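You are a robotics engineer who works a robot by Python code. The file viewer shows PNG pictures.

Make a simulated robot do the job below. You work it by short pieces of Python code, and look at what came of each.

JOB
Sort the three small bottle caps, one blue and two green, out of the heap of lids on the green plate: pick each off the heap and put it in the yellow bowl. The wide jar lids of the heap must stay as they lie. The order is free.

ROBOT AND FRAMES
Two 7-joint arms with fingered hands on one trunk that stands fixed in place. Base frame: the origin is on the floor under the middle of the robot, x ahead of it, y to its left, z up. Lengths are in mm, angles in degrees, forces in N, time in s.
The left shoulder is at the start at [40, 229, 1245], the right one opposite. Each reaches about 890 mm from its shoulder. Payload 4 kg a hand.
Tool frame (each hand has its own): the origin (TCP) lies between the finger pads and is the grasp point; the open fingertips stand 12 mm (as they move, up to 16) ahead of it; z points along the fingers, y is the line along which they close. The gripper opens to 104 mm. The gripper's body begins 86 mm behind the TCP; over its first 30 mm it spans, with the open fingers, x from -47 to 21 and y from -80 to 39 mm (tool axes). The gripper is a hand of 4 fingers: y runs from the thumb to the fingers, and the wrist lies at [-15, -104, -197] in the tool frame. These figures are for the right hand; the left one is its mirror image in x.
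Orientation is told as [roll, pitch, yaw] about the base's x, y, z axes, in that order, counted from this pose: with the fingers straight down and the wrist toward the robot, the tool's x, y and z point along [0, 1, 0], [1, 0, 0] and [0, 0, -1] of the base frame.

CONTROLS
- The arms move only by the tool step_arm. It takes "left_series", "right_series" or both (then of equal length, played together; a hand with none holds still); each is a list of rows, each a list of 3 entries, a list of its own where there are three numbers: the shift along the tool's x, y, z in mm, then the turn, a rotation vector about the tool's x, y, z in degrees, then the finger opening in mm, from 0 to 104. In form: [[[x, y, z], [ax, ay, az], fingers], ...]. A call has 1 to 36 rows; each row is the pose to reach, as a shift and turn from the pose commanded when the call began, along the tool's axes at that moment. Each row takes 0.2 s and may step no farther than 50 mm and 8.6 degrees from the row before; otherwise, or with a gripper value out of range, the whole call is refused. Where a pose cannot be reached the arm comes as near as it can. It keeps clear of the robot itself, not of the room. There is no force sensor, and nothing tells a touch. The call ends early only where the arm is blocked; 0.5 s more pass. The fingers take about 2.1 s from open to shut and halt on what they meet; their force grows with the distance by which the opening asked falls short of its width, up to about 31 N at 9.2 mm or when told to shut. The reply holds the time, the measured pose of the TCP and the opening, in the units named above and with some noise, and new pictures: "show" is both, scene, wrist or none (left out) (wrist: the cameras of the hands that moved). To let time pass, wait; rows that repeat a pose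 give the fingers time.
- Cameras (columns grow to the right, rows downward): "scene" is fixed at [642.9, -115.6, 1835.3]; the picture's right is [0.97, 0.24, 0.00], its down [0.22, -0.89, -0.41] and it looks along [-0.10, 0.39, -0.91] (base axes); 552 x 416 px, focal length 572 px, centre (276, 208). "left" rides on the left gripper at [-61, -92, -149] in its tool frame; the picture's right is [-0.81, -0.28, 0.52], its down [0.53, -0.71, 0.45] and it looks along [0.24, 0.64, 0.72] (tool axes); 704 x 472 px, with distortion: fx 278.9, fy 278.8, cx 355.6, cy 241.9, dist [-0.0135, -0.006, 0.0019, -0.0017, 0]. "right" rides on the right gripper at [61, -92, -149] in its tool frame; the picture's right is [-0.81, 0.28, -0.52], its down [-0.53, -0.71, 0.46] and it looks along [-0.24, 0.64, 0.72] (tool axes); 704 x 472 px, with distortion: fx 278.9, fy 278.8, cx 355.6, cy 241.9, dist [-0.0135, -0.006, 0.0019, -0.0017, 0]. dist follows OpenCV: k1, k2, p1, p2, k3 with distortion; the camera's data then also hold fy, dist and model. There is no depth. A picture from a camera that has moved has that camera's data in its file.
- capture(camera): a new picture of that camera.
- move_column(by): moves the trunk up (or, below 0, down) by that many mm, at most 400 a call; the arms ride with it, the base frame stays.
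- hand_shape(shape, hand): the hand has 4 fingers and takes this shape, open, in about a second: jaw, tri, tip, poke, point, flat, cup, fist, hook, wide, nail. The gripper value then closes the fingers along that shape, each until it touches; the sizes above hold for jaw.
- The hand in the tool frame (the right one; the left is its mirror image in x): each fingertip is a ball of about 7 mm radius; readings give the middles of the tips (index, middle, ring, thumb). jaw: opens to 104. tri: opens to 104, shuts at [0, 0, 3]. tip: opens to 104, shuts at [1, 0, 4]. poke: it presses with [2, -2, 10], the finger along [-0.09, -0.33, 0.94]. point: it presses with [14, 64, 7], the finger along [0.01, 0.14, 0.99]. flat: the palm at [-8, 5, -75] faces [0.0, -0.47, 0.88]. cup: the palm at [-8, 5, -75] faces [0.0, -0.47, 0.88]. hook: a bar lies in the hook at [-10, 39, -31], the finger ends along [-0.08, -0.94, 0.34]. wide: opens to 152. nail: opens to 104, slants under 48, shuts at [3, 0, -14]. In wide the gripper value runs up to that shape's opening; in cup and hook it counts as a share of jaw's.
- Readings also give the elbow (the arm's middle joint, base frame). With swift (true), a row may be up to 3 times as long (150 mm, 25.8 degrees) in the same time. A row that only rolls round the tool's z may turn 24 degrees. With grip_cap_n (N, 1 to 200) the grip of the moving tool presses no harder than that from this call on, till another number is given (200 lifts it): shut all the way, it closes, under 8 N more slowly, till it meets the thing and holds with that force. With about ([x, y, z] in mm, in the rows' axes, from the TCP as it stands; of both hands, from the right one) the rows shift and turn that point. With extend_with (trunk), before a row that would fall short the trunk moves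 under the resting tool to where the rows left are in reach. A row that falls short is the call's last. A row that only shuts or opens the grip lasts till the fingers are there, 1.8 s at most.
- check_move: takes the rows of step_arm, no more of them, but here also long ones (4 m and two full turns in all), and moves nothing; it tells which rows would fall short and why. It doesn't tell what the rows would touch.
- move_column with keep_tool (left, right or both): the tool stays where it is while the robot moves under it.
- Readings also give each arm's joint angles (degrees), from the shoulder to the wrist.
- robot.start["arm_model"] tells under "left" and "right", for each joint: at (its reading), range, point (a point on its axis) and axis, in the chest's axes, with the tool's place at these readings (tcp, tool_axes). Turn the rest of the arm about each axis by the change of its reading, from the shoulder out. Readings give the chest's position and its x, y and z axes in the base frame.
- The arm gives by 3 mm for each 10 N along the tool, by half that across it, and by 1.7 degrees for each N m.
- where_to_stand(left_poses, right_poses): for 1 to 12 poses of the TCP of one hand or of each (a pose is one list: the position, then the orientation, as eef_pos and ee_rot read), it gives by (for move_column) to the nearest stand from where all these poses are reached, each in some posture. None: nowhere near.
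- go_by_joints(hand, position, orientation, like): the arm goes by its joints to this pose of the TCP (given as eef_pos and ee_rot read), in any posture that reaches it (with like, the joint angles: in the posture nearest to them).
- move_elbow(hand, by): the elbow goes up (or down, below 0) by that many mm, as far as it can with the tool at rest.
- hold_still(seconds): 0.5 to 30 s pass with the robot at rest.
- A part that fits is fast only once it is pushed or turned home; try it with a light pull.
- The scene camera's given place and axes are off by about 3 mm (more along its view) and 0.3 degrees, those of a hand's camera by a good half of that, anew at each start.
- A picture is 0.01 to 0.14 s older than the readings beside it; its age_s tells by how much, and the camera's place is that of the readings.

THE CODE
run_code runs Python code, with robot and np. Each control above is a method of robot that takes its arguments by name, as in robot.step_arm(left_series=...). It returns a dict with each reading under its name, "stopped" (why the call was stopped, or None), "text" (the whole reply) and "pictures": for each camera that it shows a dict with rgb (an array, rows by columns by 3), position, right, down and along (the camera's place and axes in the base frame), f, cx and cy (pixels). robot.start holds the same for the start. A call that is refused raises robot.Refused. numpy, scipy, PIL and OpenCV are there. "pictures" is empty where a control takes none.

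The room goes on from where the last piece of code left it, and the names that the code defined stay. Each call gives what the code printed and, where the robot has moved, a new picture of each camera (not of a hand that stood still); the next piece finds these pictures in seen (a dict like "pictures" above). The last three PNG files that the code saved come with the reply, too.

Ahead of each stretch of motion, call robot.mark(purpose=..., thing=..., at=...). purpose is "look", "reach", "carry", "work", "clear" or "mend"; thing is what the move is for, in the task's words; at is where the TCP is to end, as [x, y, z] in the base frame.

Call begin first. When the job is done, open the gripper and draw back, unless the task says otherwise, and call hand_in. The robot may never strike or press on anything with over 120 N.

Request:
begin()

```text
The code runs in /workdir/runs/start0.
clock: 0.0
left_eef_pos: [548.7, 331.1, 1218.3]
left_ee_rot: [0.1, 0.1, 0.0]
left_opening: 103.6
left_shape: jaw
left_fingertips: [[-5.9, 57.8, 3.5], [11.2, 59.3, 3.8], [28.0, 60.1, 0.6], [-0.2, -58.6, 1.5]]
left_joint angles: [84.2, 61.4, -50.8, 107.7, 71.3, -95.3, 38.4]
left_elbow: [226.6, 521.2, 1246.4]
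right_eef_pos: [629.0, -97.0, 1173.4]
right_ee_rot: [-0.1, 0.0, -0.2]
right_opening: 103.7
right_shape: jaw
right_fingertips: [[6.2, 58.0, 2.8], [-11.3, 60.0, 4.4], [-28.6, 59.6, -0.1], [1.0, -59.3, 2.0]]
right_joint angles: [91.3, 28.2, -69.5, 93.1, -121.5, 92.8, -121.7]
right_elbow: [358.3, -364.5, 1264.8]
trunk travel left (down, up): [-450.0, 57.0]
chest position: [17.1, 0.2, 1244.7]
chest axes: [[0.9999, -0.0002, -0.0137], [0.0002, 1.0, 0.0], [0.0137, 0.0, 0.9999]]
at 0 s; pictures: scene, right, left
```

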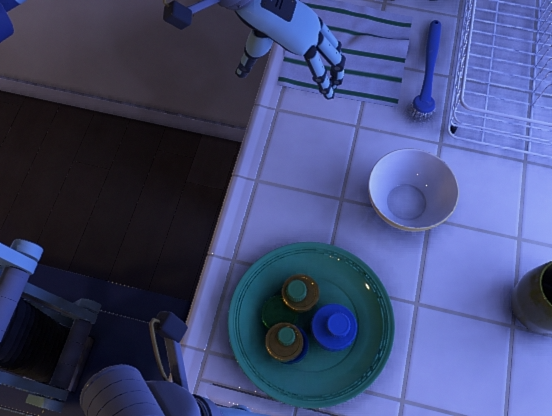

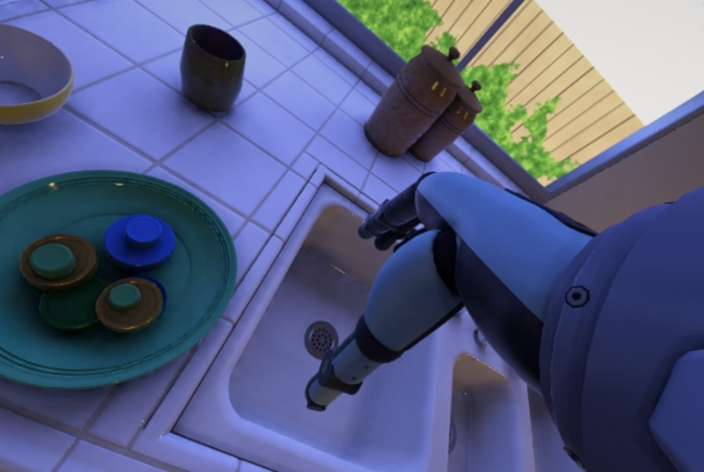

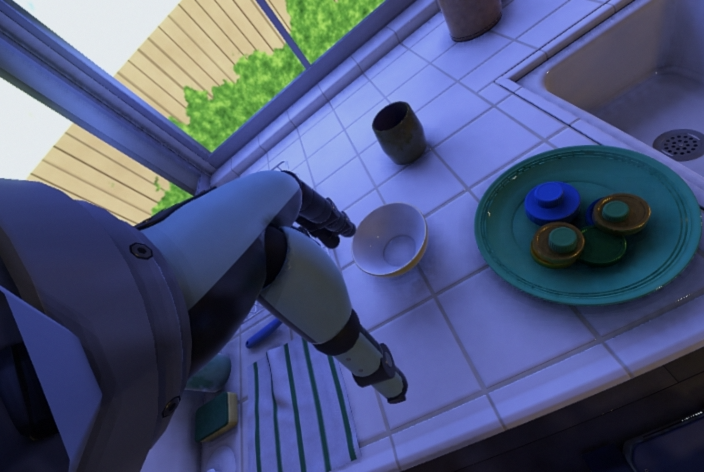

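```python
from PIL import Image
import cv2
S=robot.start
print(S.keys())
for k,p in S['pictures'].items():
    print(k,{a:(b if a!='rgb' else b.shape) for a,b in p.items()})
print(S['arm_model'])
def crop(p,box,sc,name,gamma=0.7):
    im=Image.fromarray(p['rgb']).crop(box)
    im=im.resize((im.width*sc,im.height*sc),Image.BICUBIC)
    a=(np.asarray(im)/255.)**gamma*255
    Image.fromarray(a.astype(np.uint8)).save(name)
crop(S['pictures']['scene'],(250,260,370,380),8,'a.png')
crop(S['pictures']['right'],(10,200,190,345),6,'b.png')
crop(S['pictures']['left'],(510,165,665,280),7,'c.png')
```

```text
dict_keys(['stopped', 'text', 'clock', 'left_eef_pos', 'left_ee_rot', 'left_opening', 'left_shape', 'left_fingertips', 'left_joint angles', 'left_elbow', 'right_eef_pos', 'right_ee_rot', 'right_opening', 'right_shape', 'right_fingertips', 'right_joint angles', 'right_elbow', 'trunk travel left (down, up)', 'chest position', 'chest axes', 'pictures', 'arm_model'])
scene {'position': array([ 642.9, -115.6, 1835.3]), 'right': array([0.9716, 0.2367, 0.    ]), 'down': array([ 0.2163, -0.888 , -0.4058]), 'along': array([-0.096 ,  0.3943, -0.914 ]), 'f': 571.5, 'cx': 276.0, 'cy': 208.0, 'age_s': 0.114, 'rgb': (416, 552, 3)}
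right {'position': array([ 537.7,  -35.4, 1324.1]), 'right': array([ 0.2753, -0.8093,  0.5189]), 'down': array([-0.7143, -0.5335, -0.453 ]), 'along': array([ 0.6434, -0.246 , -0.7249]), 'f': 278.9, 'cx': 355.6, 'cy': 241.9, 'fy': 278.8, 'dist': array([-0.0135, -0.006 ,  0.0019, -0.0017,  0.    ]), 'model': 'radial', 'age_s': 0.024, 'rgb': (472, 704, 3)}
left {'position': array([ 455.2,  270.5, 1367.7]), 'right': array([-0.2758, -0.8093, -0.5186]), 'down': array([-0.7144,  0.5335, -0.4528]), 'along': array([ 0.6431,  0.2456, -0.7254]), 'f': 278.9, 'cx': 355.6, 'cy': 241.9, 'fy': 278.8, 'dist': array([-0.0135, -0.006 ,  0.0019, -0.0017,  0.    ]), 'model': 'radial', 'age_s': 0.037, 'rgb': (472, 704, 3)}
{'left': {'at': [84.18, 61.39, -50.8, 107.67, 71.34, -95.29, 38.42], 'range': [[-66.0, 170.0], [-23.0, 147.0], [-147.0, 147.0], [2.0, 144.0], [-164.0, 164.0], [-115.0, 115.0], [-172.0, 172.0]], 'point': [[22.9, 157.9, 0.7], [22.9, 228.9, 0.7], [72.2, 319.6, -3.7], [209.6, 520.0, 3.5], [286.1, 479.5, 63.7], [404.9, 346.5, 182.9], [439.1, 346.6, 139.8]], 'axis': [[0.0, -1.0, 0.0], [0.0878, 0.0, 0.9961], [-0.4769, -0.8779, 0.042], [0.4846, -0.3026, -0.8207], [-0.5539, 0.62, -0.5557], [-0.4863, -0.7827, -0.3884], [-0.6218, -0.0024, 0.7832]], 'slides': [False, False, False, False, False, False, False], 'tcp': [514.3, 332.0, -11.7], 'tool_axes': [[-0.0005, 1.0, 0.0026], [0.9997, 0.0005, 0.0252], [0.0252, 0.0026, -0.9997]]}, 'right': {'at': [91.35, 28.24, -69.51, 93.13, -121.52, 92.76, -121.72], 'range': [[-66.0, 170.0], [-23.0, 147.0], [-147.0, 147.0], [2.0, 144.0], [-164.0, 164.0], [-115.0, 115.0], [-172.0, 172.0]], 'point': [[22.9, -158.0, 0.7], [22.9, -228.9, 0.7], [113.9, -277.8, 4.1], [339.3, -366.8, 23.1], [405.3, -294.0, 61.4], [487.0, -111.7, 139.5], [521.3, -111.8, 96.5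]], 'axis': [[0.0, -1.0, 0.0], [0.0372, 0.0, -0.9993], [0.8804, -0.4731, 0.0327], [-0.2003, -0.3084, 0.9299], [0.3812, 0.8499, 0.3639], [-0.6647, 0.5255, -0.5311], [0.6235, -0.0016, -0.7818]], 'slides': [False, False, False, False, False, False, False], 'tcp': [596.9, -97.1, -54.8], 'tool_axes': [[0.0008, 1.0, -0.0014], [0.9996, -0.0007, 0.0274], [0.0274, -0.0014, -0.9996]]}}
at 0 s; pictures: a.png, b.png, c.png
```

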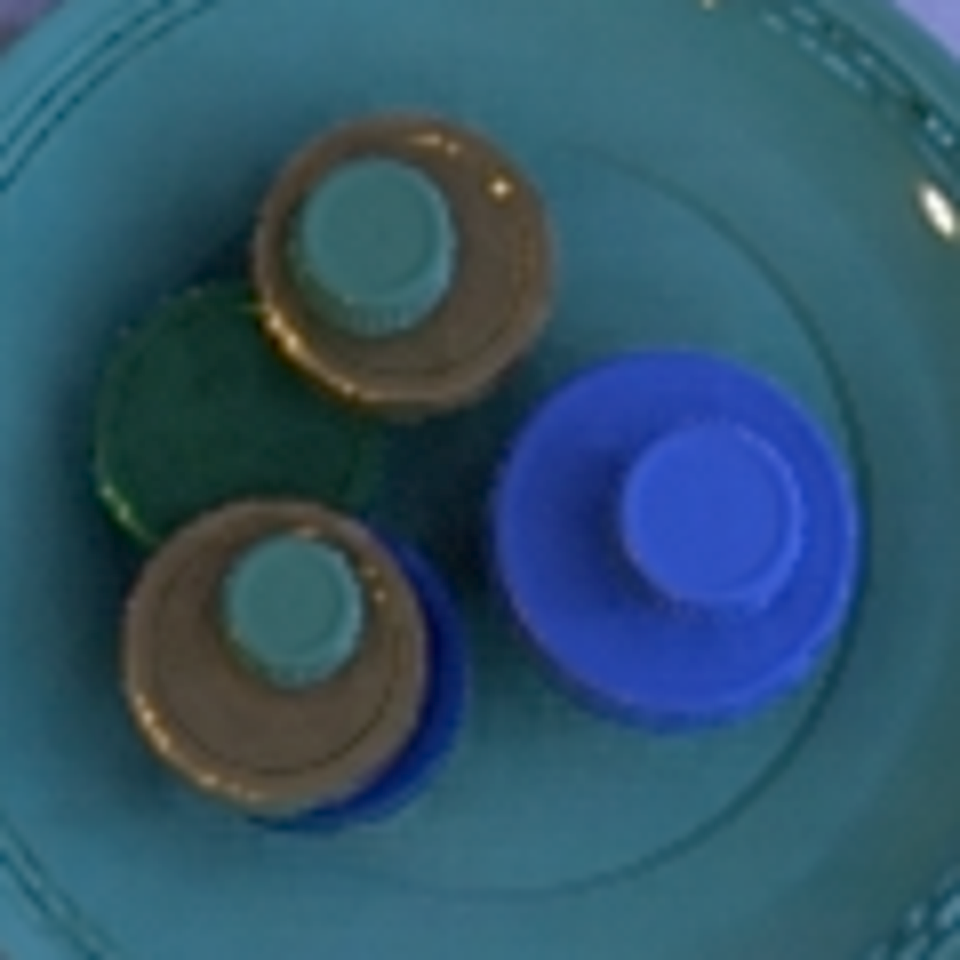

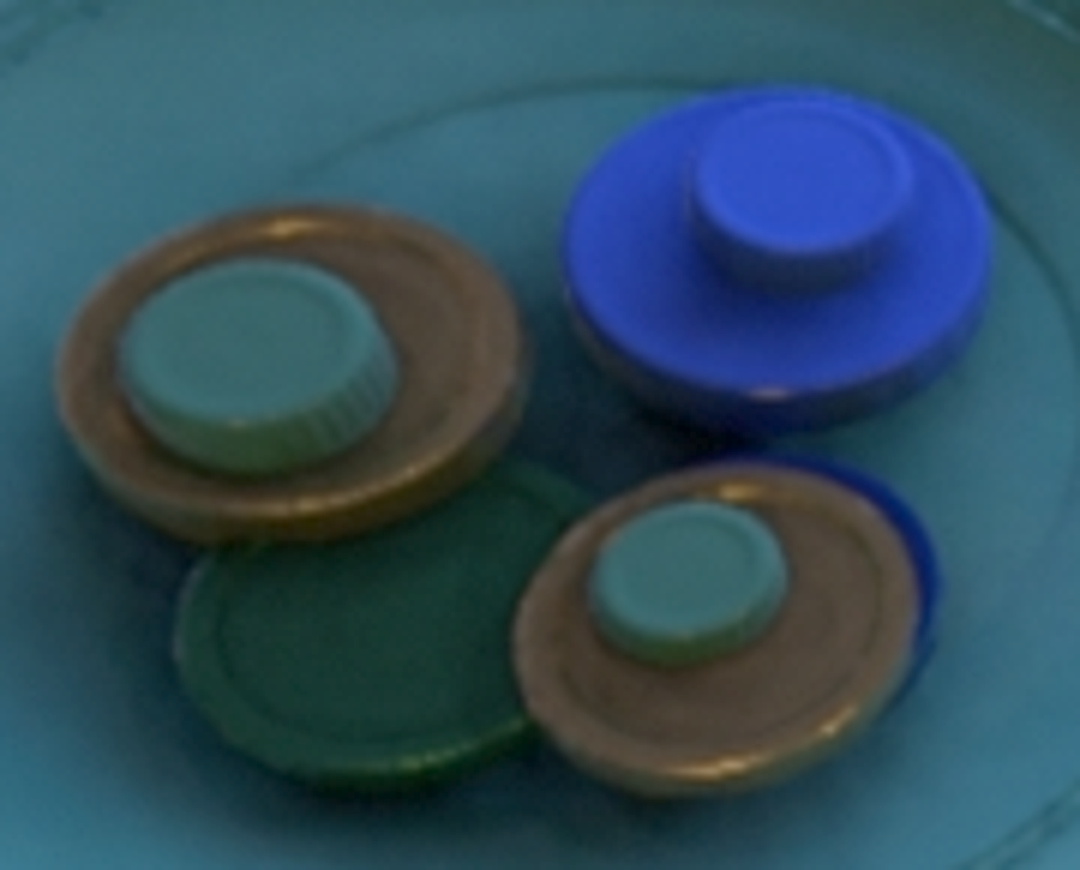

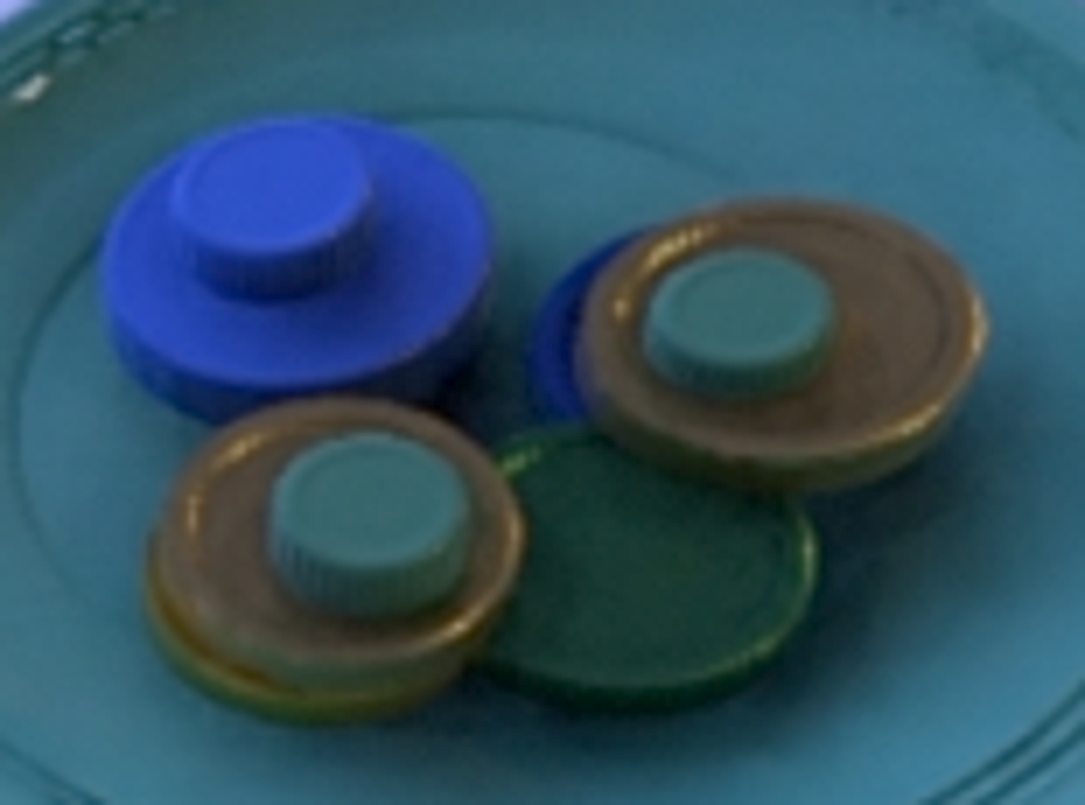

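```python
def ray(p,u,v):
    K=np.array([[p['f'],0,p['cx']],[0,p.get('fy',p['f']),p['cy']],[0,0,1.]])
    d=np.array(p.get('dist',np.zeros(5)),float)
    x,y=cv2.undistortPoints(np.array([[[u,v]]],float),K,d)[0,0]
    r=x*np.array(p['right'])+y*np.array(p['down'])+np.array(p['along'])
    return np.array(p['position'],float),r/np.linalg.norm(r)
def proj(p,X):
    X=np.atleast_2d(X)-p['position']
    c=np.stack([X@p['right'],X@p['down'],X@p['along']],1)
    K=np.array([[p['f'],0,p['cx']],[0,p.get('fy',p['f']),p['cy']],[0,0,1.]])
    d=np.array(p.get('dist',np.zeros(5)),float)
    return cv2.projectPoints(c.reshape(-1,1,3),np.zeros(3),np.zeros(3),K,d)[0].reshape(-1,2)
def tri(rays):
    A=np.zeros((3,3));b=np.zeros(3)
    for o,r in rays:
        M=np.eye(3)-np.outer(r,r);A+=M;b+=M@o
    X=np.linalg.solve(A,b)
    return X,[round(float(np.linalg.norm(np.cross(X-o,r))),1) for o,r in rays]
def onz(p,u,v,z):
    o,r=ray(p,u,v);return o+r*(z-o[2])/r[2]
P0=S['pictures']
cr={'scene':(250,260,8),'right':(10,200,6),'left':(510,165,7)}
def un(k,u,v): 
    x,y,s=cr[k];return (x+u/s-0.5,y+v/s-0.5)
obs={'G1':{'scene':(377,233),'right':(253,342),'left':(370,497)},
'G2':{'scene':(293,603),'right':(688,570),'left':(738,310)},
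'B':{'scene':(712,512),'right':(803,175),'left':(272,185)},
'L1':{'scene':(403,255),'right':(290,355),'left':(342,530)},
'L2':{'scene':(275,650),'right':(718,618),'left':(785,325)},
'LB':{'scene':(677,527),'right':(778,243),'left':(297,250)},
'LG':{'scene':(238,420),'right':(395,615),'left':(632,562)},
}
for n,o in obs.items():
    for off in (0,0.5):
        print(n,off,tri([ray(P0[k],*(np.array(un(k,*uv))+off)) for k,uv in o.items()]))
crop(P0['scene'],(350,130,480,250),7,'a.png')
crop(P0['right'],(0,0,130,140),6,'b.png')
crop(P0['left'],(335,185,445,295),7,'c.png')
```

```text
G1 0 (array([617.84579306, 133.33372523, 967.83384108]), [2.3, 0.7, 1.9])
G1 0.5 (array([618.11364142, 133.11520098, 966.24232475]), [1.8, 0.6, 1.3])
G2 0 (array([618.47946018,  61.55193327, 958.46363701]), [2.8, 0.9, 2.1])
G2 0.5 (array([618.74793837,  61.1364728 , 956.78590231]), [2.2, 0.8, 1.5])
B 0 (array([692.26236422,  97.70901356, 957.76220885]), [2.2, 1.0, 1.5])
B 0.5 (array([692.75096665,  97.35454521, 955.95282665]), [1.6, 1.1, 0.9])
L1 0 (array([622.70282967, 135.54879559, 950.05441372]), [2.0, 0.8, 1.3])
L1 0.5 (array([622.98367006, 135.32761314, 948.35345027]), [1.5, 0.8, 0.7])
L2 0 (array([616.0310645 ,  54.09383989, 948.79560474]), [2.2, 0.8, 1.4])
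L2 0.5 (array([616.28986898,  53.65112322, 947.07616358]), [1.6, 0.9, 0.8])
LB 0 (array([686.06094548,  97.54002135, 939.2473626 ]), [1.3, 0.4, 1.0])
LB 0.5 (array([686.53387377,  97.17798851, 937.3379411 ]), [0.9, 0.6, 0.4])
LG 0 (array([596.99385952,  98.41495334, 933.82729374]), [0.9, 0.4, 0.5])
LG 0.5 (array([597.19970489,  98.09406791, 932.09539159]), [0.3, 0.4, 0.2])
at 0 s; pictures: a.png, b.png, c.png
```

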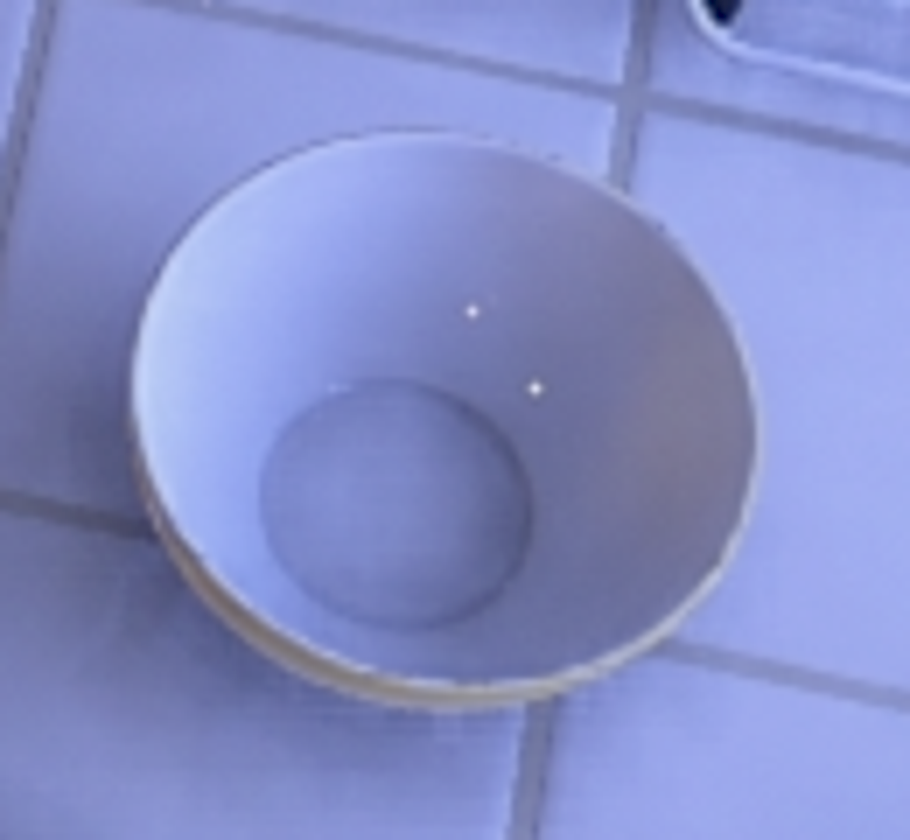

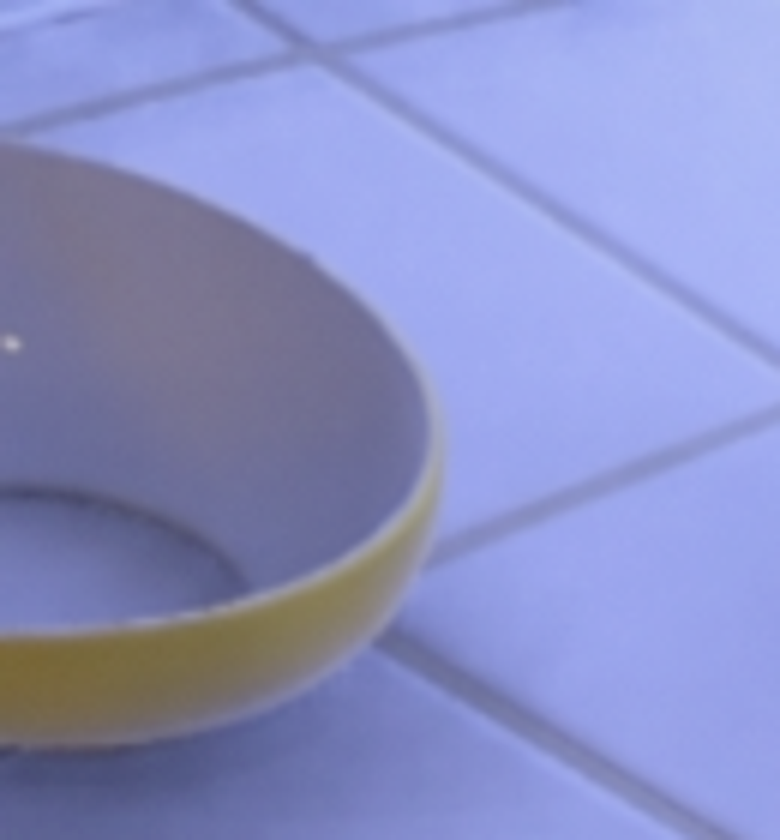

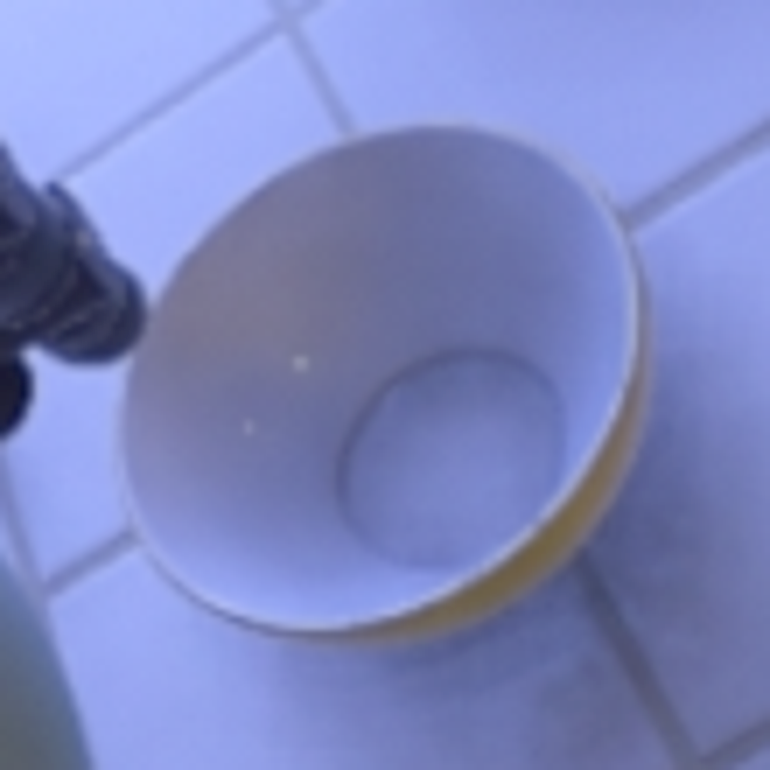

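```python
from scipy.optimize import least_squares
from scipy.spatial.transform import Rotation as Rot
def circ(c,r,tx=0,ty=0,n=180):
    t=np.linspace(0,2*np.pi,n,endpoint=False)
    R=Rot.from_rotvec([tx,ty,0]).as_matrix()
    return np.array(c)+(np.stack([r*np.cos(t),r*np.sin(t),0*t],1))@R.T
def fitc(data,x0,tilt=False):
    def f(x):
        res=[]
        for p,pts in data:
            n=Rot.from_rotvec([x[4],x[5],0]).as_matrix()[:,2] if tilt else np.array([0,0,1.])
            for u,v in pts:
                o,r=ray(p,u,v);X=o+r*((x[:3]-o)@n)/(r@n)
                res.append(np.linalg.norm(X-x[:3])-x[3])
        return res
    s=least_squares(f,np.array(list(x0)+([0,0] if tilt else []),float))
    return np.round(s.x,3),np.round(np.std(s.fun),2)
def U(x,y,s,pts): return [(x+u/s,y+v/s) for u,v in pts]
print('bowl rim',fitc([(P0['scene'],U(350,130,7,[(135,380),(410,130),(758,430),(450,690),(620,195),(650,640),(200,560)])),
 (P0['left'],U(335,185,7,[(122,440),(440,123),(640,300),(320,632),(545,525),(200,245)])),
 (P0['right'],U(0,0,6,[(0,143),(310,260),(437,430),(240,605),(0,637)]))],[750,340,980,75]))
print('bowl bottom',fitc([(P0['scene'],U(350,130,7,[(260,495),(390,380),(532,510),(400,628)])),
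 (P0['left'],U(335,185,7,[(340,480),(470,350),(565,430),(430,568)])),
 (P0['right'],U(0,0,6,[(20,490),(160,520),(245,585)]))],[750,340,920,35]))
print('G1',fitc([(P0['scene'],U(250,260,8,[(298,235),(378,158),(456,238),(378,312)])),
 (P0['right'],U(10,200,6,[(122,352),(260,260),(382,330),(240,425)])),
 (P0['left'],U(510,165,7,[(272,505),(375,432),(470,500),(365,570)]))],[618,133,966,16]))
print('G2',fitc([(P0['scene'],U(250,260,8,[(223,603),(293,535),(363,603),(293,672)])),
 (P0['right'],U(10,200,6,[(590,585),(700,502),(787,565),(680,640)])),
 (P0['left'],U(510,165,7,[(643,322),(745,247),(832,305),(735,375)]))],[618,61,957,14]))
print('B',fitc([(P0['scene'],U(250,260,8,[(622,512),(712,422),(802,512),(712,600)])),
 (P0['right'],U(10,200,6,[(693,178),(805,98),(915,175),(800,255)])),
 (P0['left'],U(510,165,7,[(172,200),(290,118),(372,180),(260,255)]))],[692,97,957,17]))
# tile crossings
print(tri([ray(P0['scene'],350+630/7,130+98/7),ray(P0['right'],315/6,55/6)]))
print(robot.step_arm.__doc__)
```

```text
bowl rim (array([766.123, 342.527, 983.195,  73.063]), np.float64(0.85))
bowl bottom (array([766.849, 342.767, 925.903,  33.802]), np.float64(0.42))
G1 (array([618.303, 133.311, 965.326,  15.326]), np.float64(1.09))
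G2 (array([619.001,  61.172, 956.111,  13.48 ]), np.float64(1.29))
B (array([693.157,  97.529, 955.415,  17.763]), np.float64(1.11))
(array([ 802.29836373,  339.76052784, 1066.7736076 ]), [41.4, 41.4])
None
at 0 s; pictures: none, as the robot has not moved
```

```python
R0=np.array([[0,1,0],[1,0,0],[0,0,-1.]]).T
def Rof(rpy): return Rot.from_euler('xyz',rpy,degrees=True).as_matrix()@R0
cmd={'p':np.array(S['left_eef_pos'],float),'R':Rof([0,0,0]),'g':104.}
def rows_of(poses):
    out=[]
    for p,R,g in poses:
        d=cmd['R'].T@(np.array(p)-cmd['p'])
        rv=Rot.from_matrix(cmd['R'].T@R).as_rotvec(degrees=True)
        out.append([[float(a) for a in d],[float(a) for a in rv],float(g)])
    return out
def brief(r):
    for k in ['clock','stopped','left_eef_pos','left_ee_rot','left_opening','left_fingertips','left_joint angles','left_elbow','chest position']:
        print(k,r.get(k))
def go(poses,**kw):
    r=robot.step_arm(left_series=rows_of(poses),**kw)
    cmd['p'],cmd['R'],cmd['g']=np.array(poses[-1][0],float),poses[-1][1],poses[-1][2]
    brief(r);return r
def bez(ctrl,n,ease=0.7):
    ctrl=np.array(ctrl,float);t=np.linspace(0,1,400)[:,None]
    pts=[c+0*t for c in ctrl]
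    while len(pts)>1: pts=[(1-t)*a+t*b for a,b in zip(pts[:-1],pts[1:])]
    c=pts[0];s=np.r_[0,np.cumsum(np.linalg.norm(np.diff(c,axis=0),axis=1))]
    u=np.arange(1,n+1)/n;u=ease*(0.5-0.5*np.cos(np.pi*u))+(1-ease)*u
    return np.stack([np.interp(u*s[-1],s,c[:,i]) for i in range(3)],1),u
Rd=Rof([0,0,0])
tg=[[618,133,1010],[618,133,962],[618,133,1030],[766,343,1030],[766,343,940],[766,343,1030],[693,97,1000],[693,97,950],[693,97,1000],[619,61,1000],[619,61,955]]
r=robot.check_move(left_series=rows_of([(p,Rd,50) for p in tg]))
print(r['text'])
```

```text
every row is in reach
left fingertips at the last pose, as now bent (base frame): [[674.0, 57.0, 951.0], [675.0, 74.0, 951.0], [676.0, 91.0, 955.0], [557.0, 63.0, 953.0]]
at 0 s; pictures: scene
```

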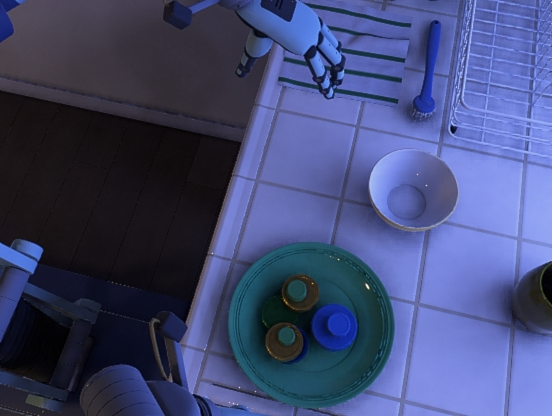

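```python
robot.mark(purpose='reach',thing='larger green bottle cap',at=[618,133,963])
r=robot.hand_shape(shape='tip',hand='left');brief(r)
p0=cmd['p'].copy();p1=np.array([618,133,1008.])
pts,u=bez([p0,[600,180,1170],[618,133,1090],p1],10)
r1=go([(p,Rd,104+(48-104)*min(1,(i+1)/8)) for i,p in enumerate(pts)],show='both')
```

```text
clock 0.9
stopped None
left_eef_pos [547.2, 330.8, 1217.9]
left_ee_rot [0.2, 0.2, 0.0]
left_opening 98.3
left_fingertips [[0.2, 57.8, 1.8], [9.0, -3.9, -41.3], [24.8, -8.0, -50.8], [-0.2, -58.6, 1.5]]
left_joint angles [84.1, 61.4, -50.8, 107.8, 71.3, -95.3, 38.5]
left_elbow [227.5, 518.1, 1244.4]
chest position [17.0, 0.2, 1244.7]
clock 4.2
stopped None
left_eef_pos [615.8, 134.0, 1007.9]
left_ee_rot [0.1, 0.1, 0.0]
left_opening 48.0
left_fingertips [[0.2, 31.9, 4.4], [9.1, -4.5, -47.2], [24.4, -7.6, -55.0], [0.4, -31.4, 2.5]]
left_joint angles [69.7, 35.7, -68.3, 102.1, 42.8, -83.6, 59.9]
left_elbow [319.3, 407.7, 1157.3]
chest position [17.0, 0.3, 1244.6]
at 4 s; pictures: scene, left
```

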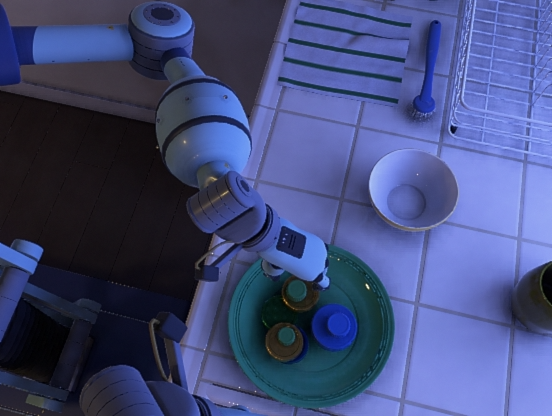

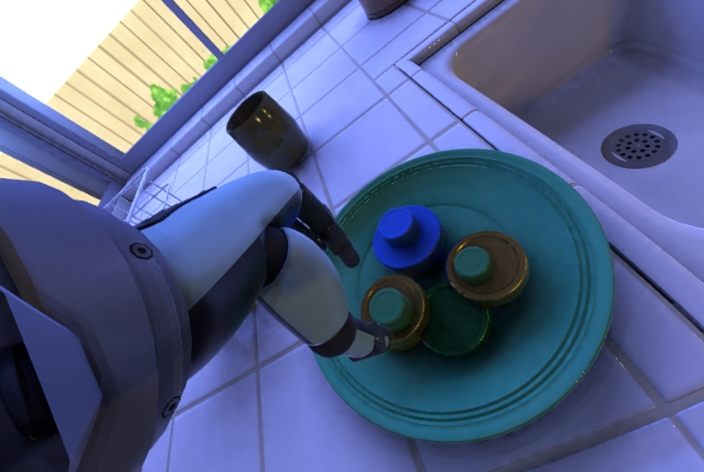

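```python
def avg(cam,n=4):
    rs=[robot.capture(camera=cam) for i in range(n)]
    p=dict(rs[-1]['pictures'][cam])
    p['rgb']=np.mean([r['pictures'][cam]['rgb'].astype(float) for r in rs],0).astype(np.uint8)
    for k in ['position','right','down','along']:
        p[k]=np.mean([r['pictures'][cam][k] for r in rs],0)
    return p,rs
L1p,rs=avg('left',6)
for r in rs: print(r.get('left_eef_pos'),r.get('left_fingertips'),r['pictures']['left']['position'])
R1p,_=avg('right',6)
S1p,_=avg('scene',6)
def over(p,box,sc,name,curves=[],pts=[],gamma=0.6):
    im=Image.fromarray(p['rgb']).crop(box)
    im=im.resize((im.width*sc,im.height*sc),Image.BICUBIC)
    a=np.ascontiguousarray(((np.asarray(im)/255.)**gamma*255).astype(np.uint8))
    for c in curves:
        uv=(proj(p,c)-np.array(box[:2]))*sc
        for q in uv[::3]: cv2.circle(a,(int(round(q[0])),int(round(q[1]))),1,(255,60,60),-1)
    for X in pts:
        q=(proj(p,X)[0]-np.array(box[:2]))*sc
        cv2.drawMarker(a,(int(q[0]),int(q[1])),(255,255,0),cv2.MARKER_CROSS,14,1)
    Image.fromarray(a).save(name)
caps={'G1':([618.3,133.3,965.3],15.3),'G2':([619,61.2,956.1],13.5),'B':([693.2,97.5,955.4],17.8)}
def tips(r): return np.array(r['left_eef_pos'])+np.array(r['left_fingertips'])@Rof(r['left_ee_rot']).T
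T=tips(r1)
over(L1p,(330,190,540,370),6,'a.png',[circ(*c) for c in caps.values()],[T[0],T[3]])
over(R1p,(0,130,200,345),5,'b.png',[circ(*c) for c in caps.values()],[T[0],T[3]])
over(S1p,(245,245,370,375),8,'c.png',[circ(*c) for c in caps.values()],[T[0],T[3]])
```

```text
None None [ 523.    71.9 1157.8]
None None [ 523.    71.9 1157.8]
None None [ 523.    71.9 1157.8]
None None [ 523.    71.9 1157.8]
None None [ 523.    71.9 1157.8]
None None [ 523.    71.9 1157.8]
at 4 s; pictures: a.png, b.png, c.png
```

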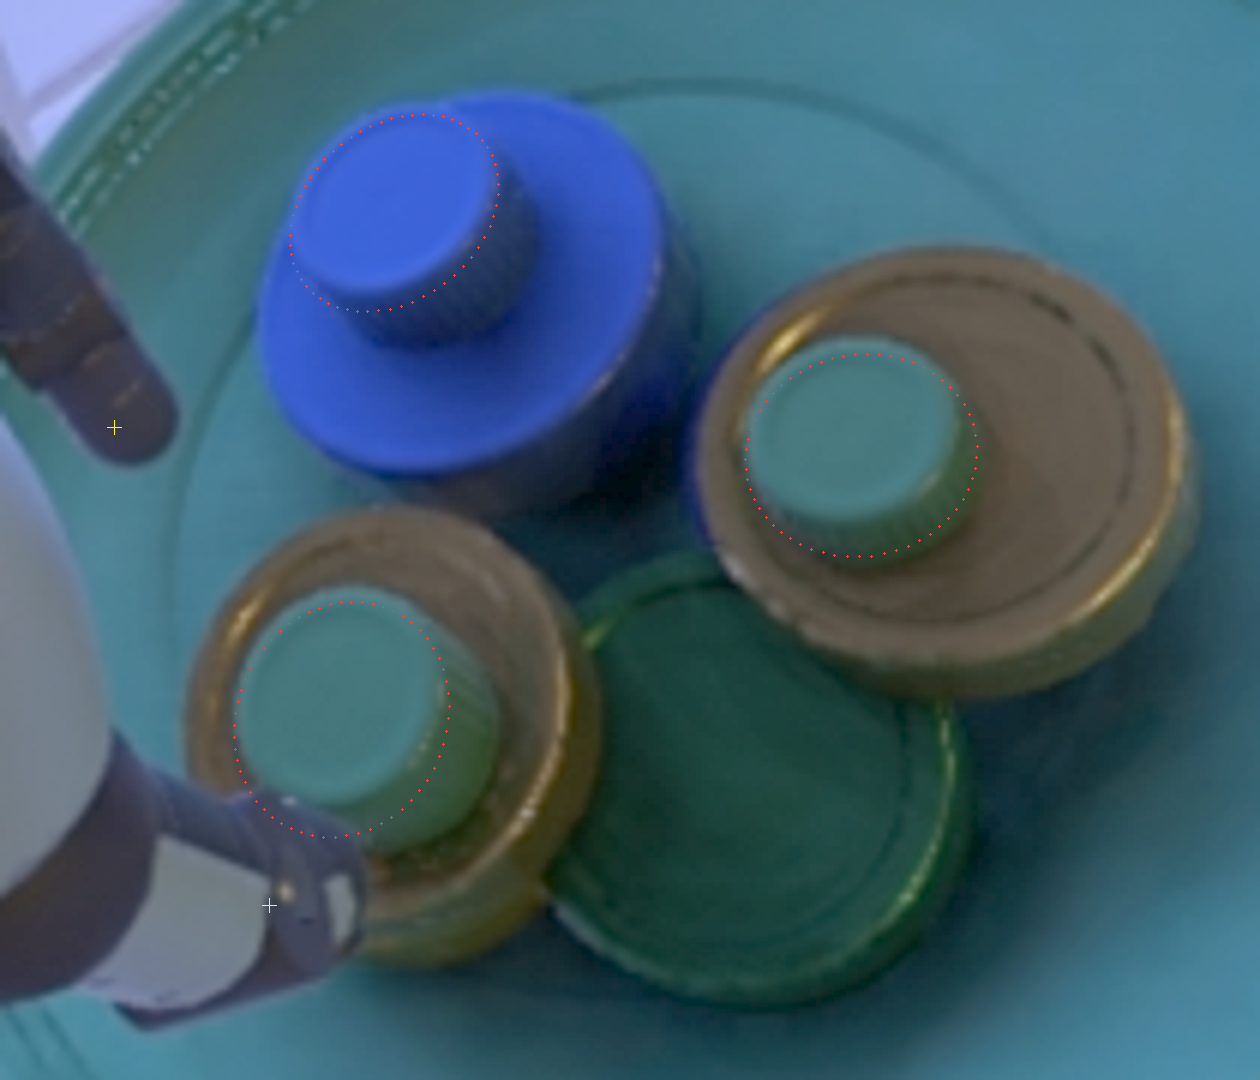

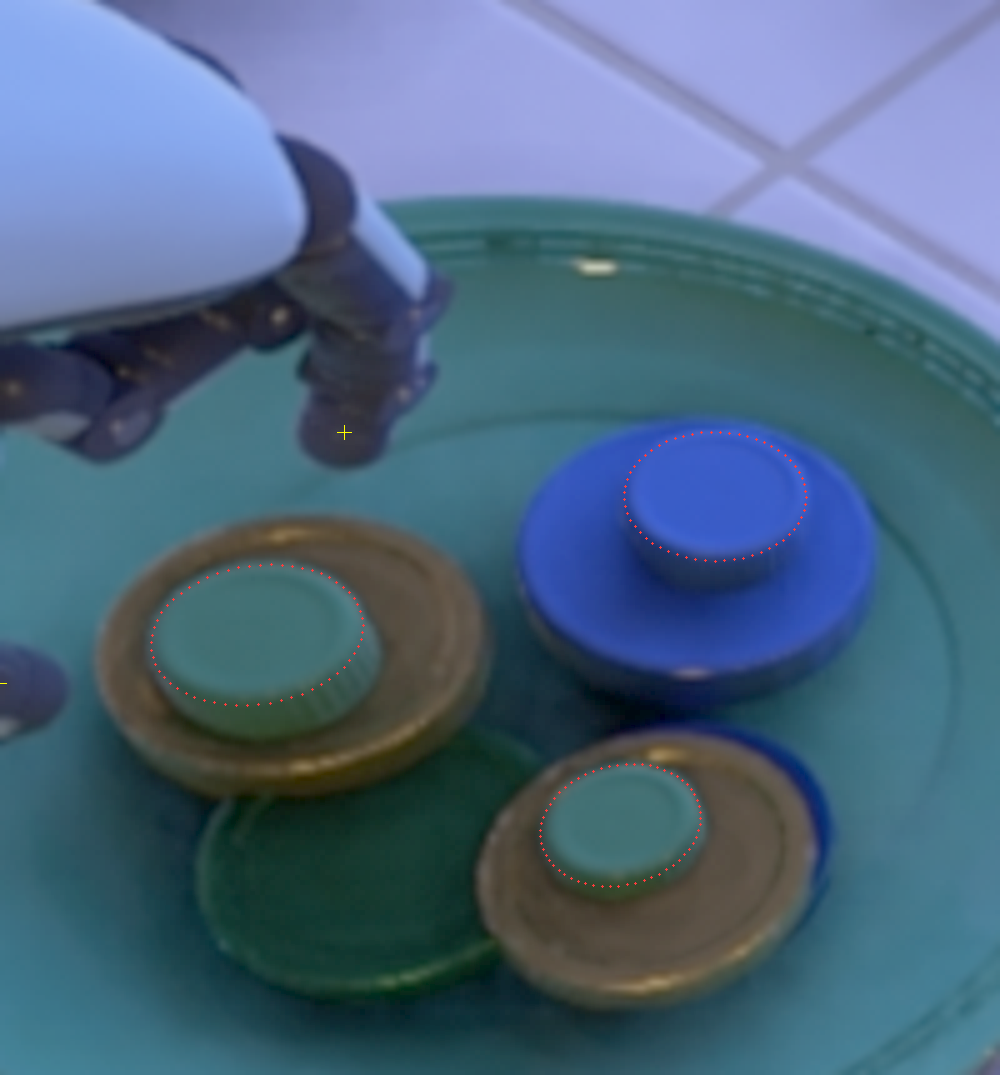

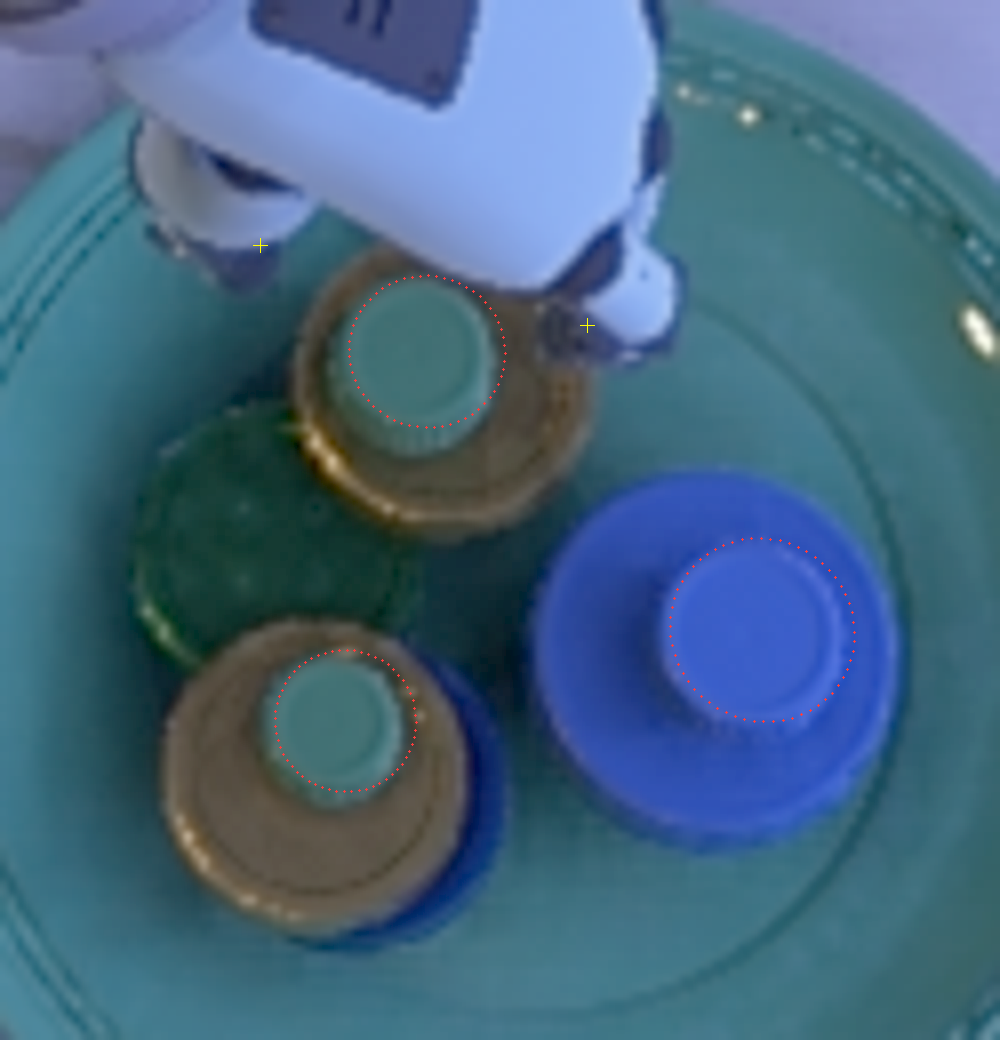

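```python
def adj(p,x):
    A=np.stack([p['right'],p['down'],p['along']],1)
    q=dict(p);q['position']=p['position']+A@x[:3]
    B=A@Rot.from_rotvec(np.radians(x[3:6])).as_matrix()
    q['right'],q['down'],q['along']=B.T
    return q
views={'L0':(P0['left'],'l'),'L1':(L1p,'l'),'R':(R1p,'r'),'S':(S1p,'s')}
O=[]
def add(v,box,d):
    for n,uv in d.items(): O.append((v,n,np.array([box[0]+uv[0]/box[2],box[1]+uv[1]/box[2]])))
add('L1',(330,190,6),{'G1':(338,693),'G2':(850,428),'B':(392,198),'idx':(123,413)})
add('R',(0,130,5),{'G1':(256,629),'G2':(622,818),'B':(715,493),'idx':(344,428)})
add('S',(245,245,8),{'G1':(414,348),'G2':(333,718),'B':(752,632),'idx':(565,333),'th':(240,262)})
add('L0',(510,165,7),{'G1':(370,497),'G2':(738,308),'B':(272,183)})
names=['G1','G2','B']
def f(x):
    c={'l':x[0:6],'r':x[6:12],'s':x[12:18]}
    pt={n:x[18+3*i:21+3*i] for i,n in enumerate(names)}
    pt['idx']=T[0]+x[27:30];pt['th']=T[3]+x[27:30]
    res=[]
    for v,n,uv in O:
        p,k=views[v]
        res+=list((proj(adj(p,c[k]),pt[n])[0]-uv)/(0.5 if n in names else 0.9))
    for k,s in (('l',0.6),('r',0.6),('s',1)):
        res+=list(c[k][:3]/(np.array([2.5,2.5,3.5])*s))+list(c[k][3:]/(0.3*s))
    res+=list(x[27:30]/0.7)
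    return res
x0=np.r_[np.zeros(18),caps['G1'][0],caps['G2'][0],caps['B'][0],0,0,0]
s=least_squares(f,x0);X=s.x
print(np.round(X[:18].reshape(3,6),2));print(np.round(X[18:].reshape(-1,3),1));print(np.round(s.fun,1))
print(np.round(np.sqrt(np.diag(np.linalg.inv(s.jac.T@s.jac)))[18:],2))
CL,CR,CS=X[0:6],X[6:12],X[12:18]
La,Ra,Sa,L0a=adj(L1p,CL),adj(R1p,CR),adj(S1p,CS),adj(P0['left'],CL)
over(La,(355,255,445,355),11,'a.png')
over(La,(435,220,540,315),11,'b.png')
over(La,(365,195,455,285),11,'c.png')
```

```text
[[-0.88  1.88 -1.59  0.05 -0.04 -0.23]
 [ 0.08  0.02  0.54  0.03  0.05  0.01]
 [ 0.99 -0.37 -0.26 -0.    0.17 -0.  ]]
[[ 6.194e+02  1.338e+02  9.653e+02]
 [ 6.205e+02  6.150e+01  9.570e+02]
 [ 6.945e+02  9.780e+01  9.550e+02]
 [ 2.000e-01 -3.000e-01 -0.000e+00]]
[-0.3  0.6 -0.1  0.6  0.2  0.2  0.3 -0.6  0.1 -0.1 -0.3 -0.2  0.5 -0.4
 -0.4  1.2 -0.   0.8  0.3  0.8 -0.7 -0.4  0.6 -0.5  0.3 -1.8  0.  -0.4
  0.1 -0.7 -0.3 -0.2 -0.6  1.3 -0.8  0.3 -0.2 -1.3  0.1  0.   0.3  0.1
  0.3  0.   0.4 -0.1 -0.1 -0.   0.6 -0.   0.3 -0.5 -0. ]
[0.9  0.92 1.54 0.95 0.81 1.77 1.1  0.89 1.68 0.63 0.63 0.66]
at 4 s; pictures: a.png, b.png, c.png
```

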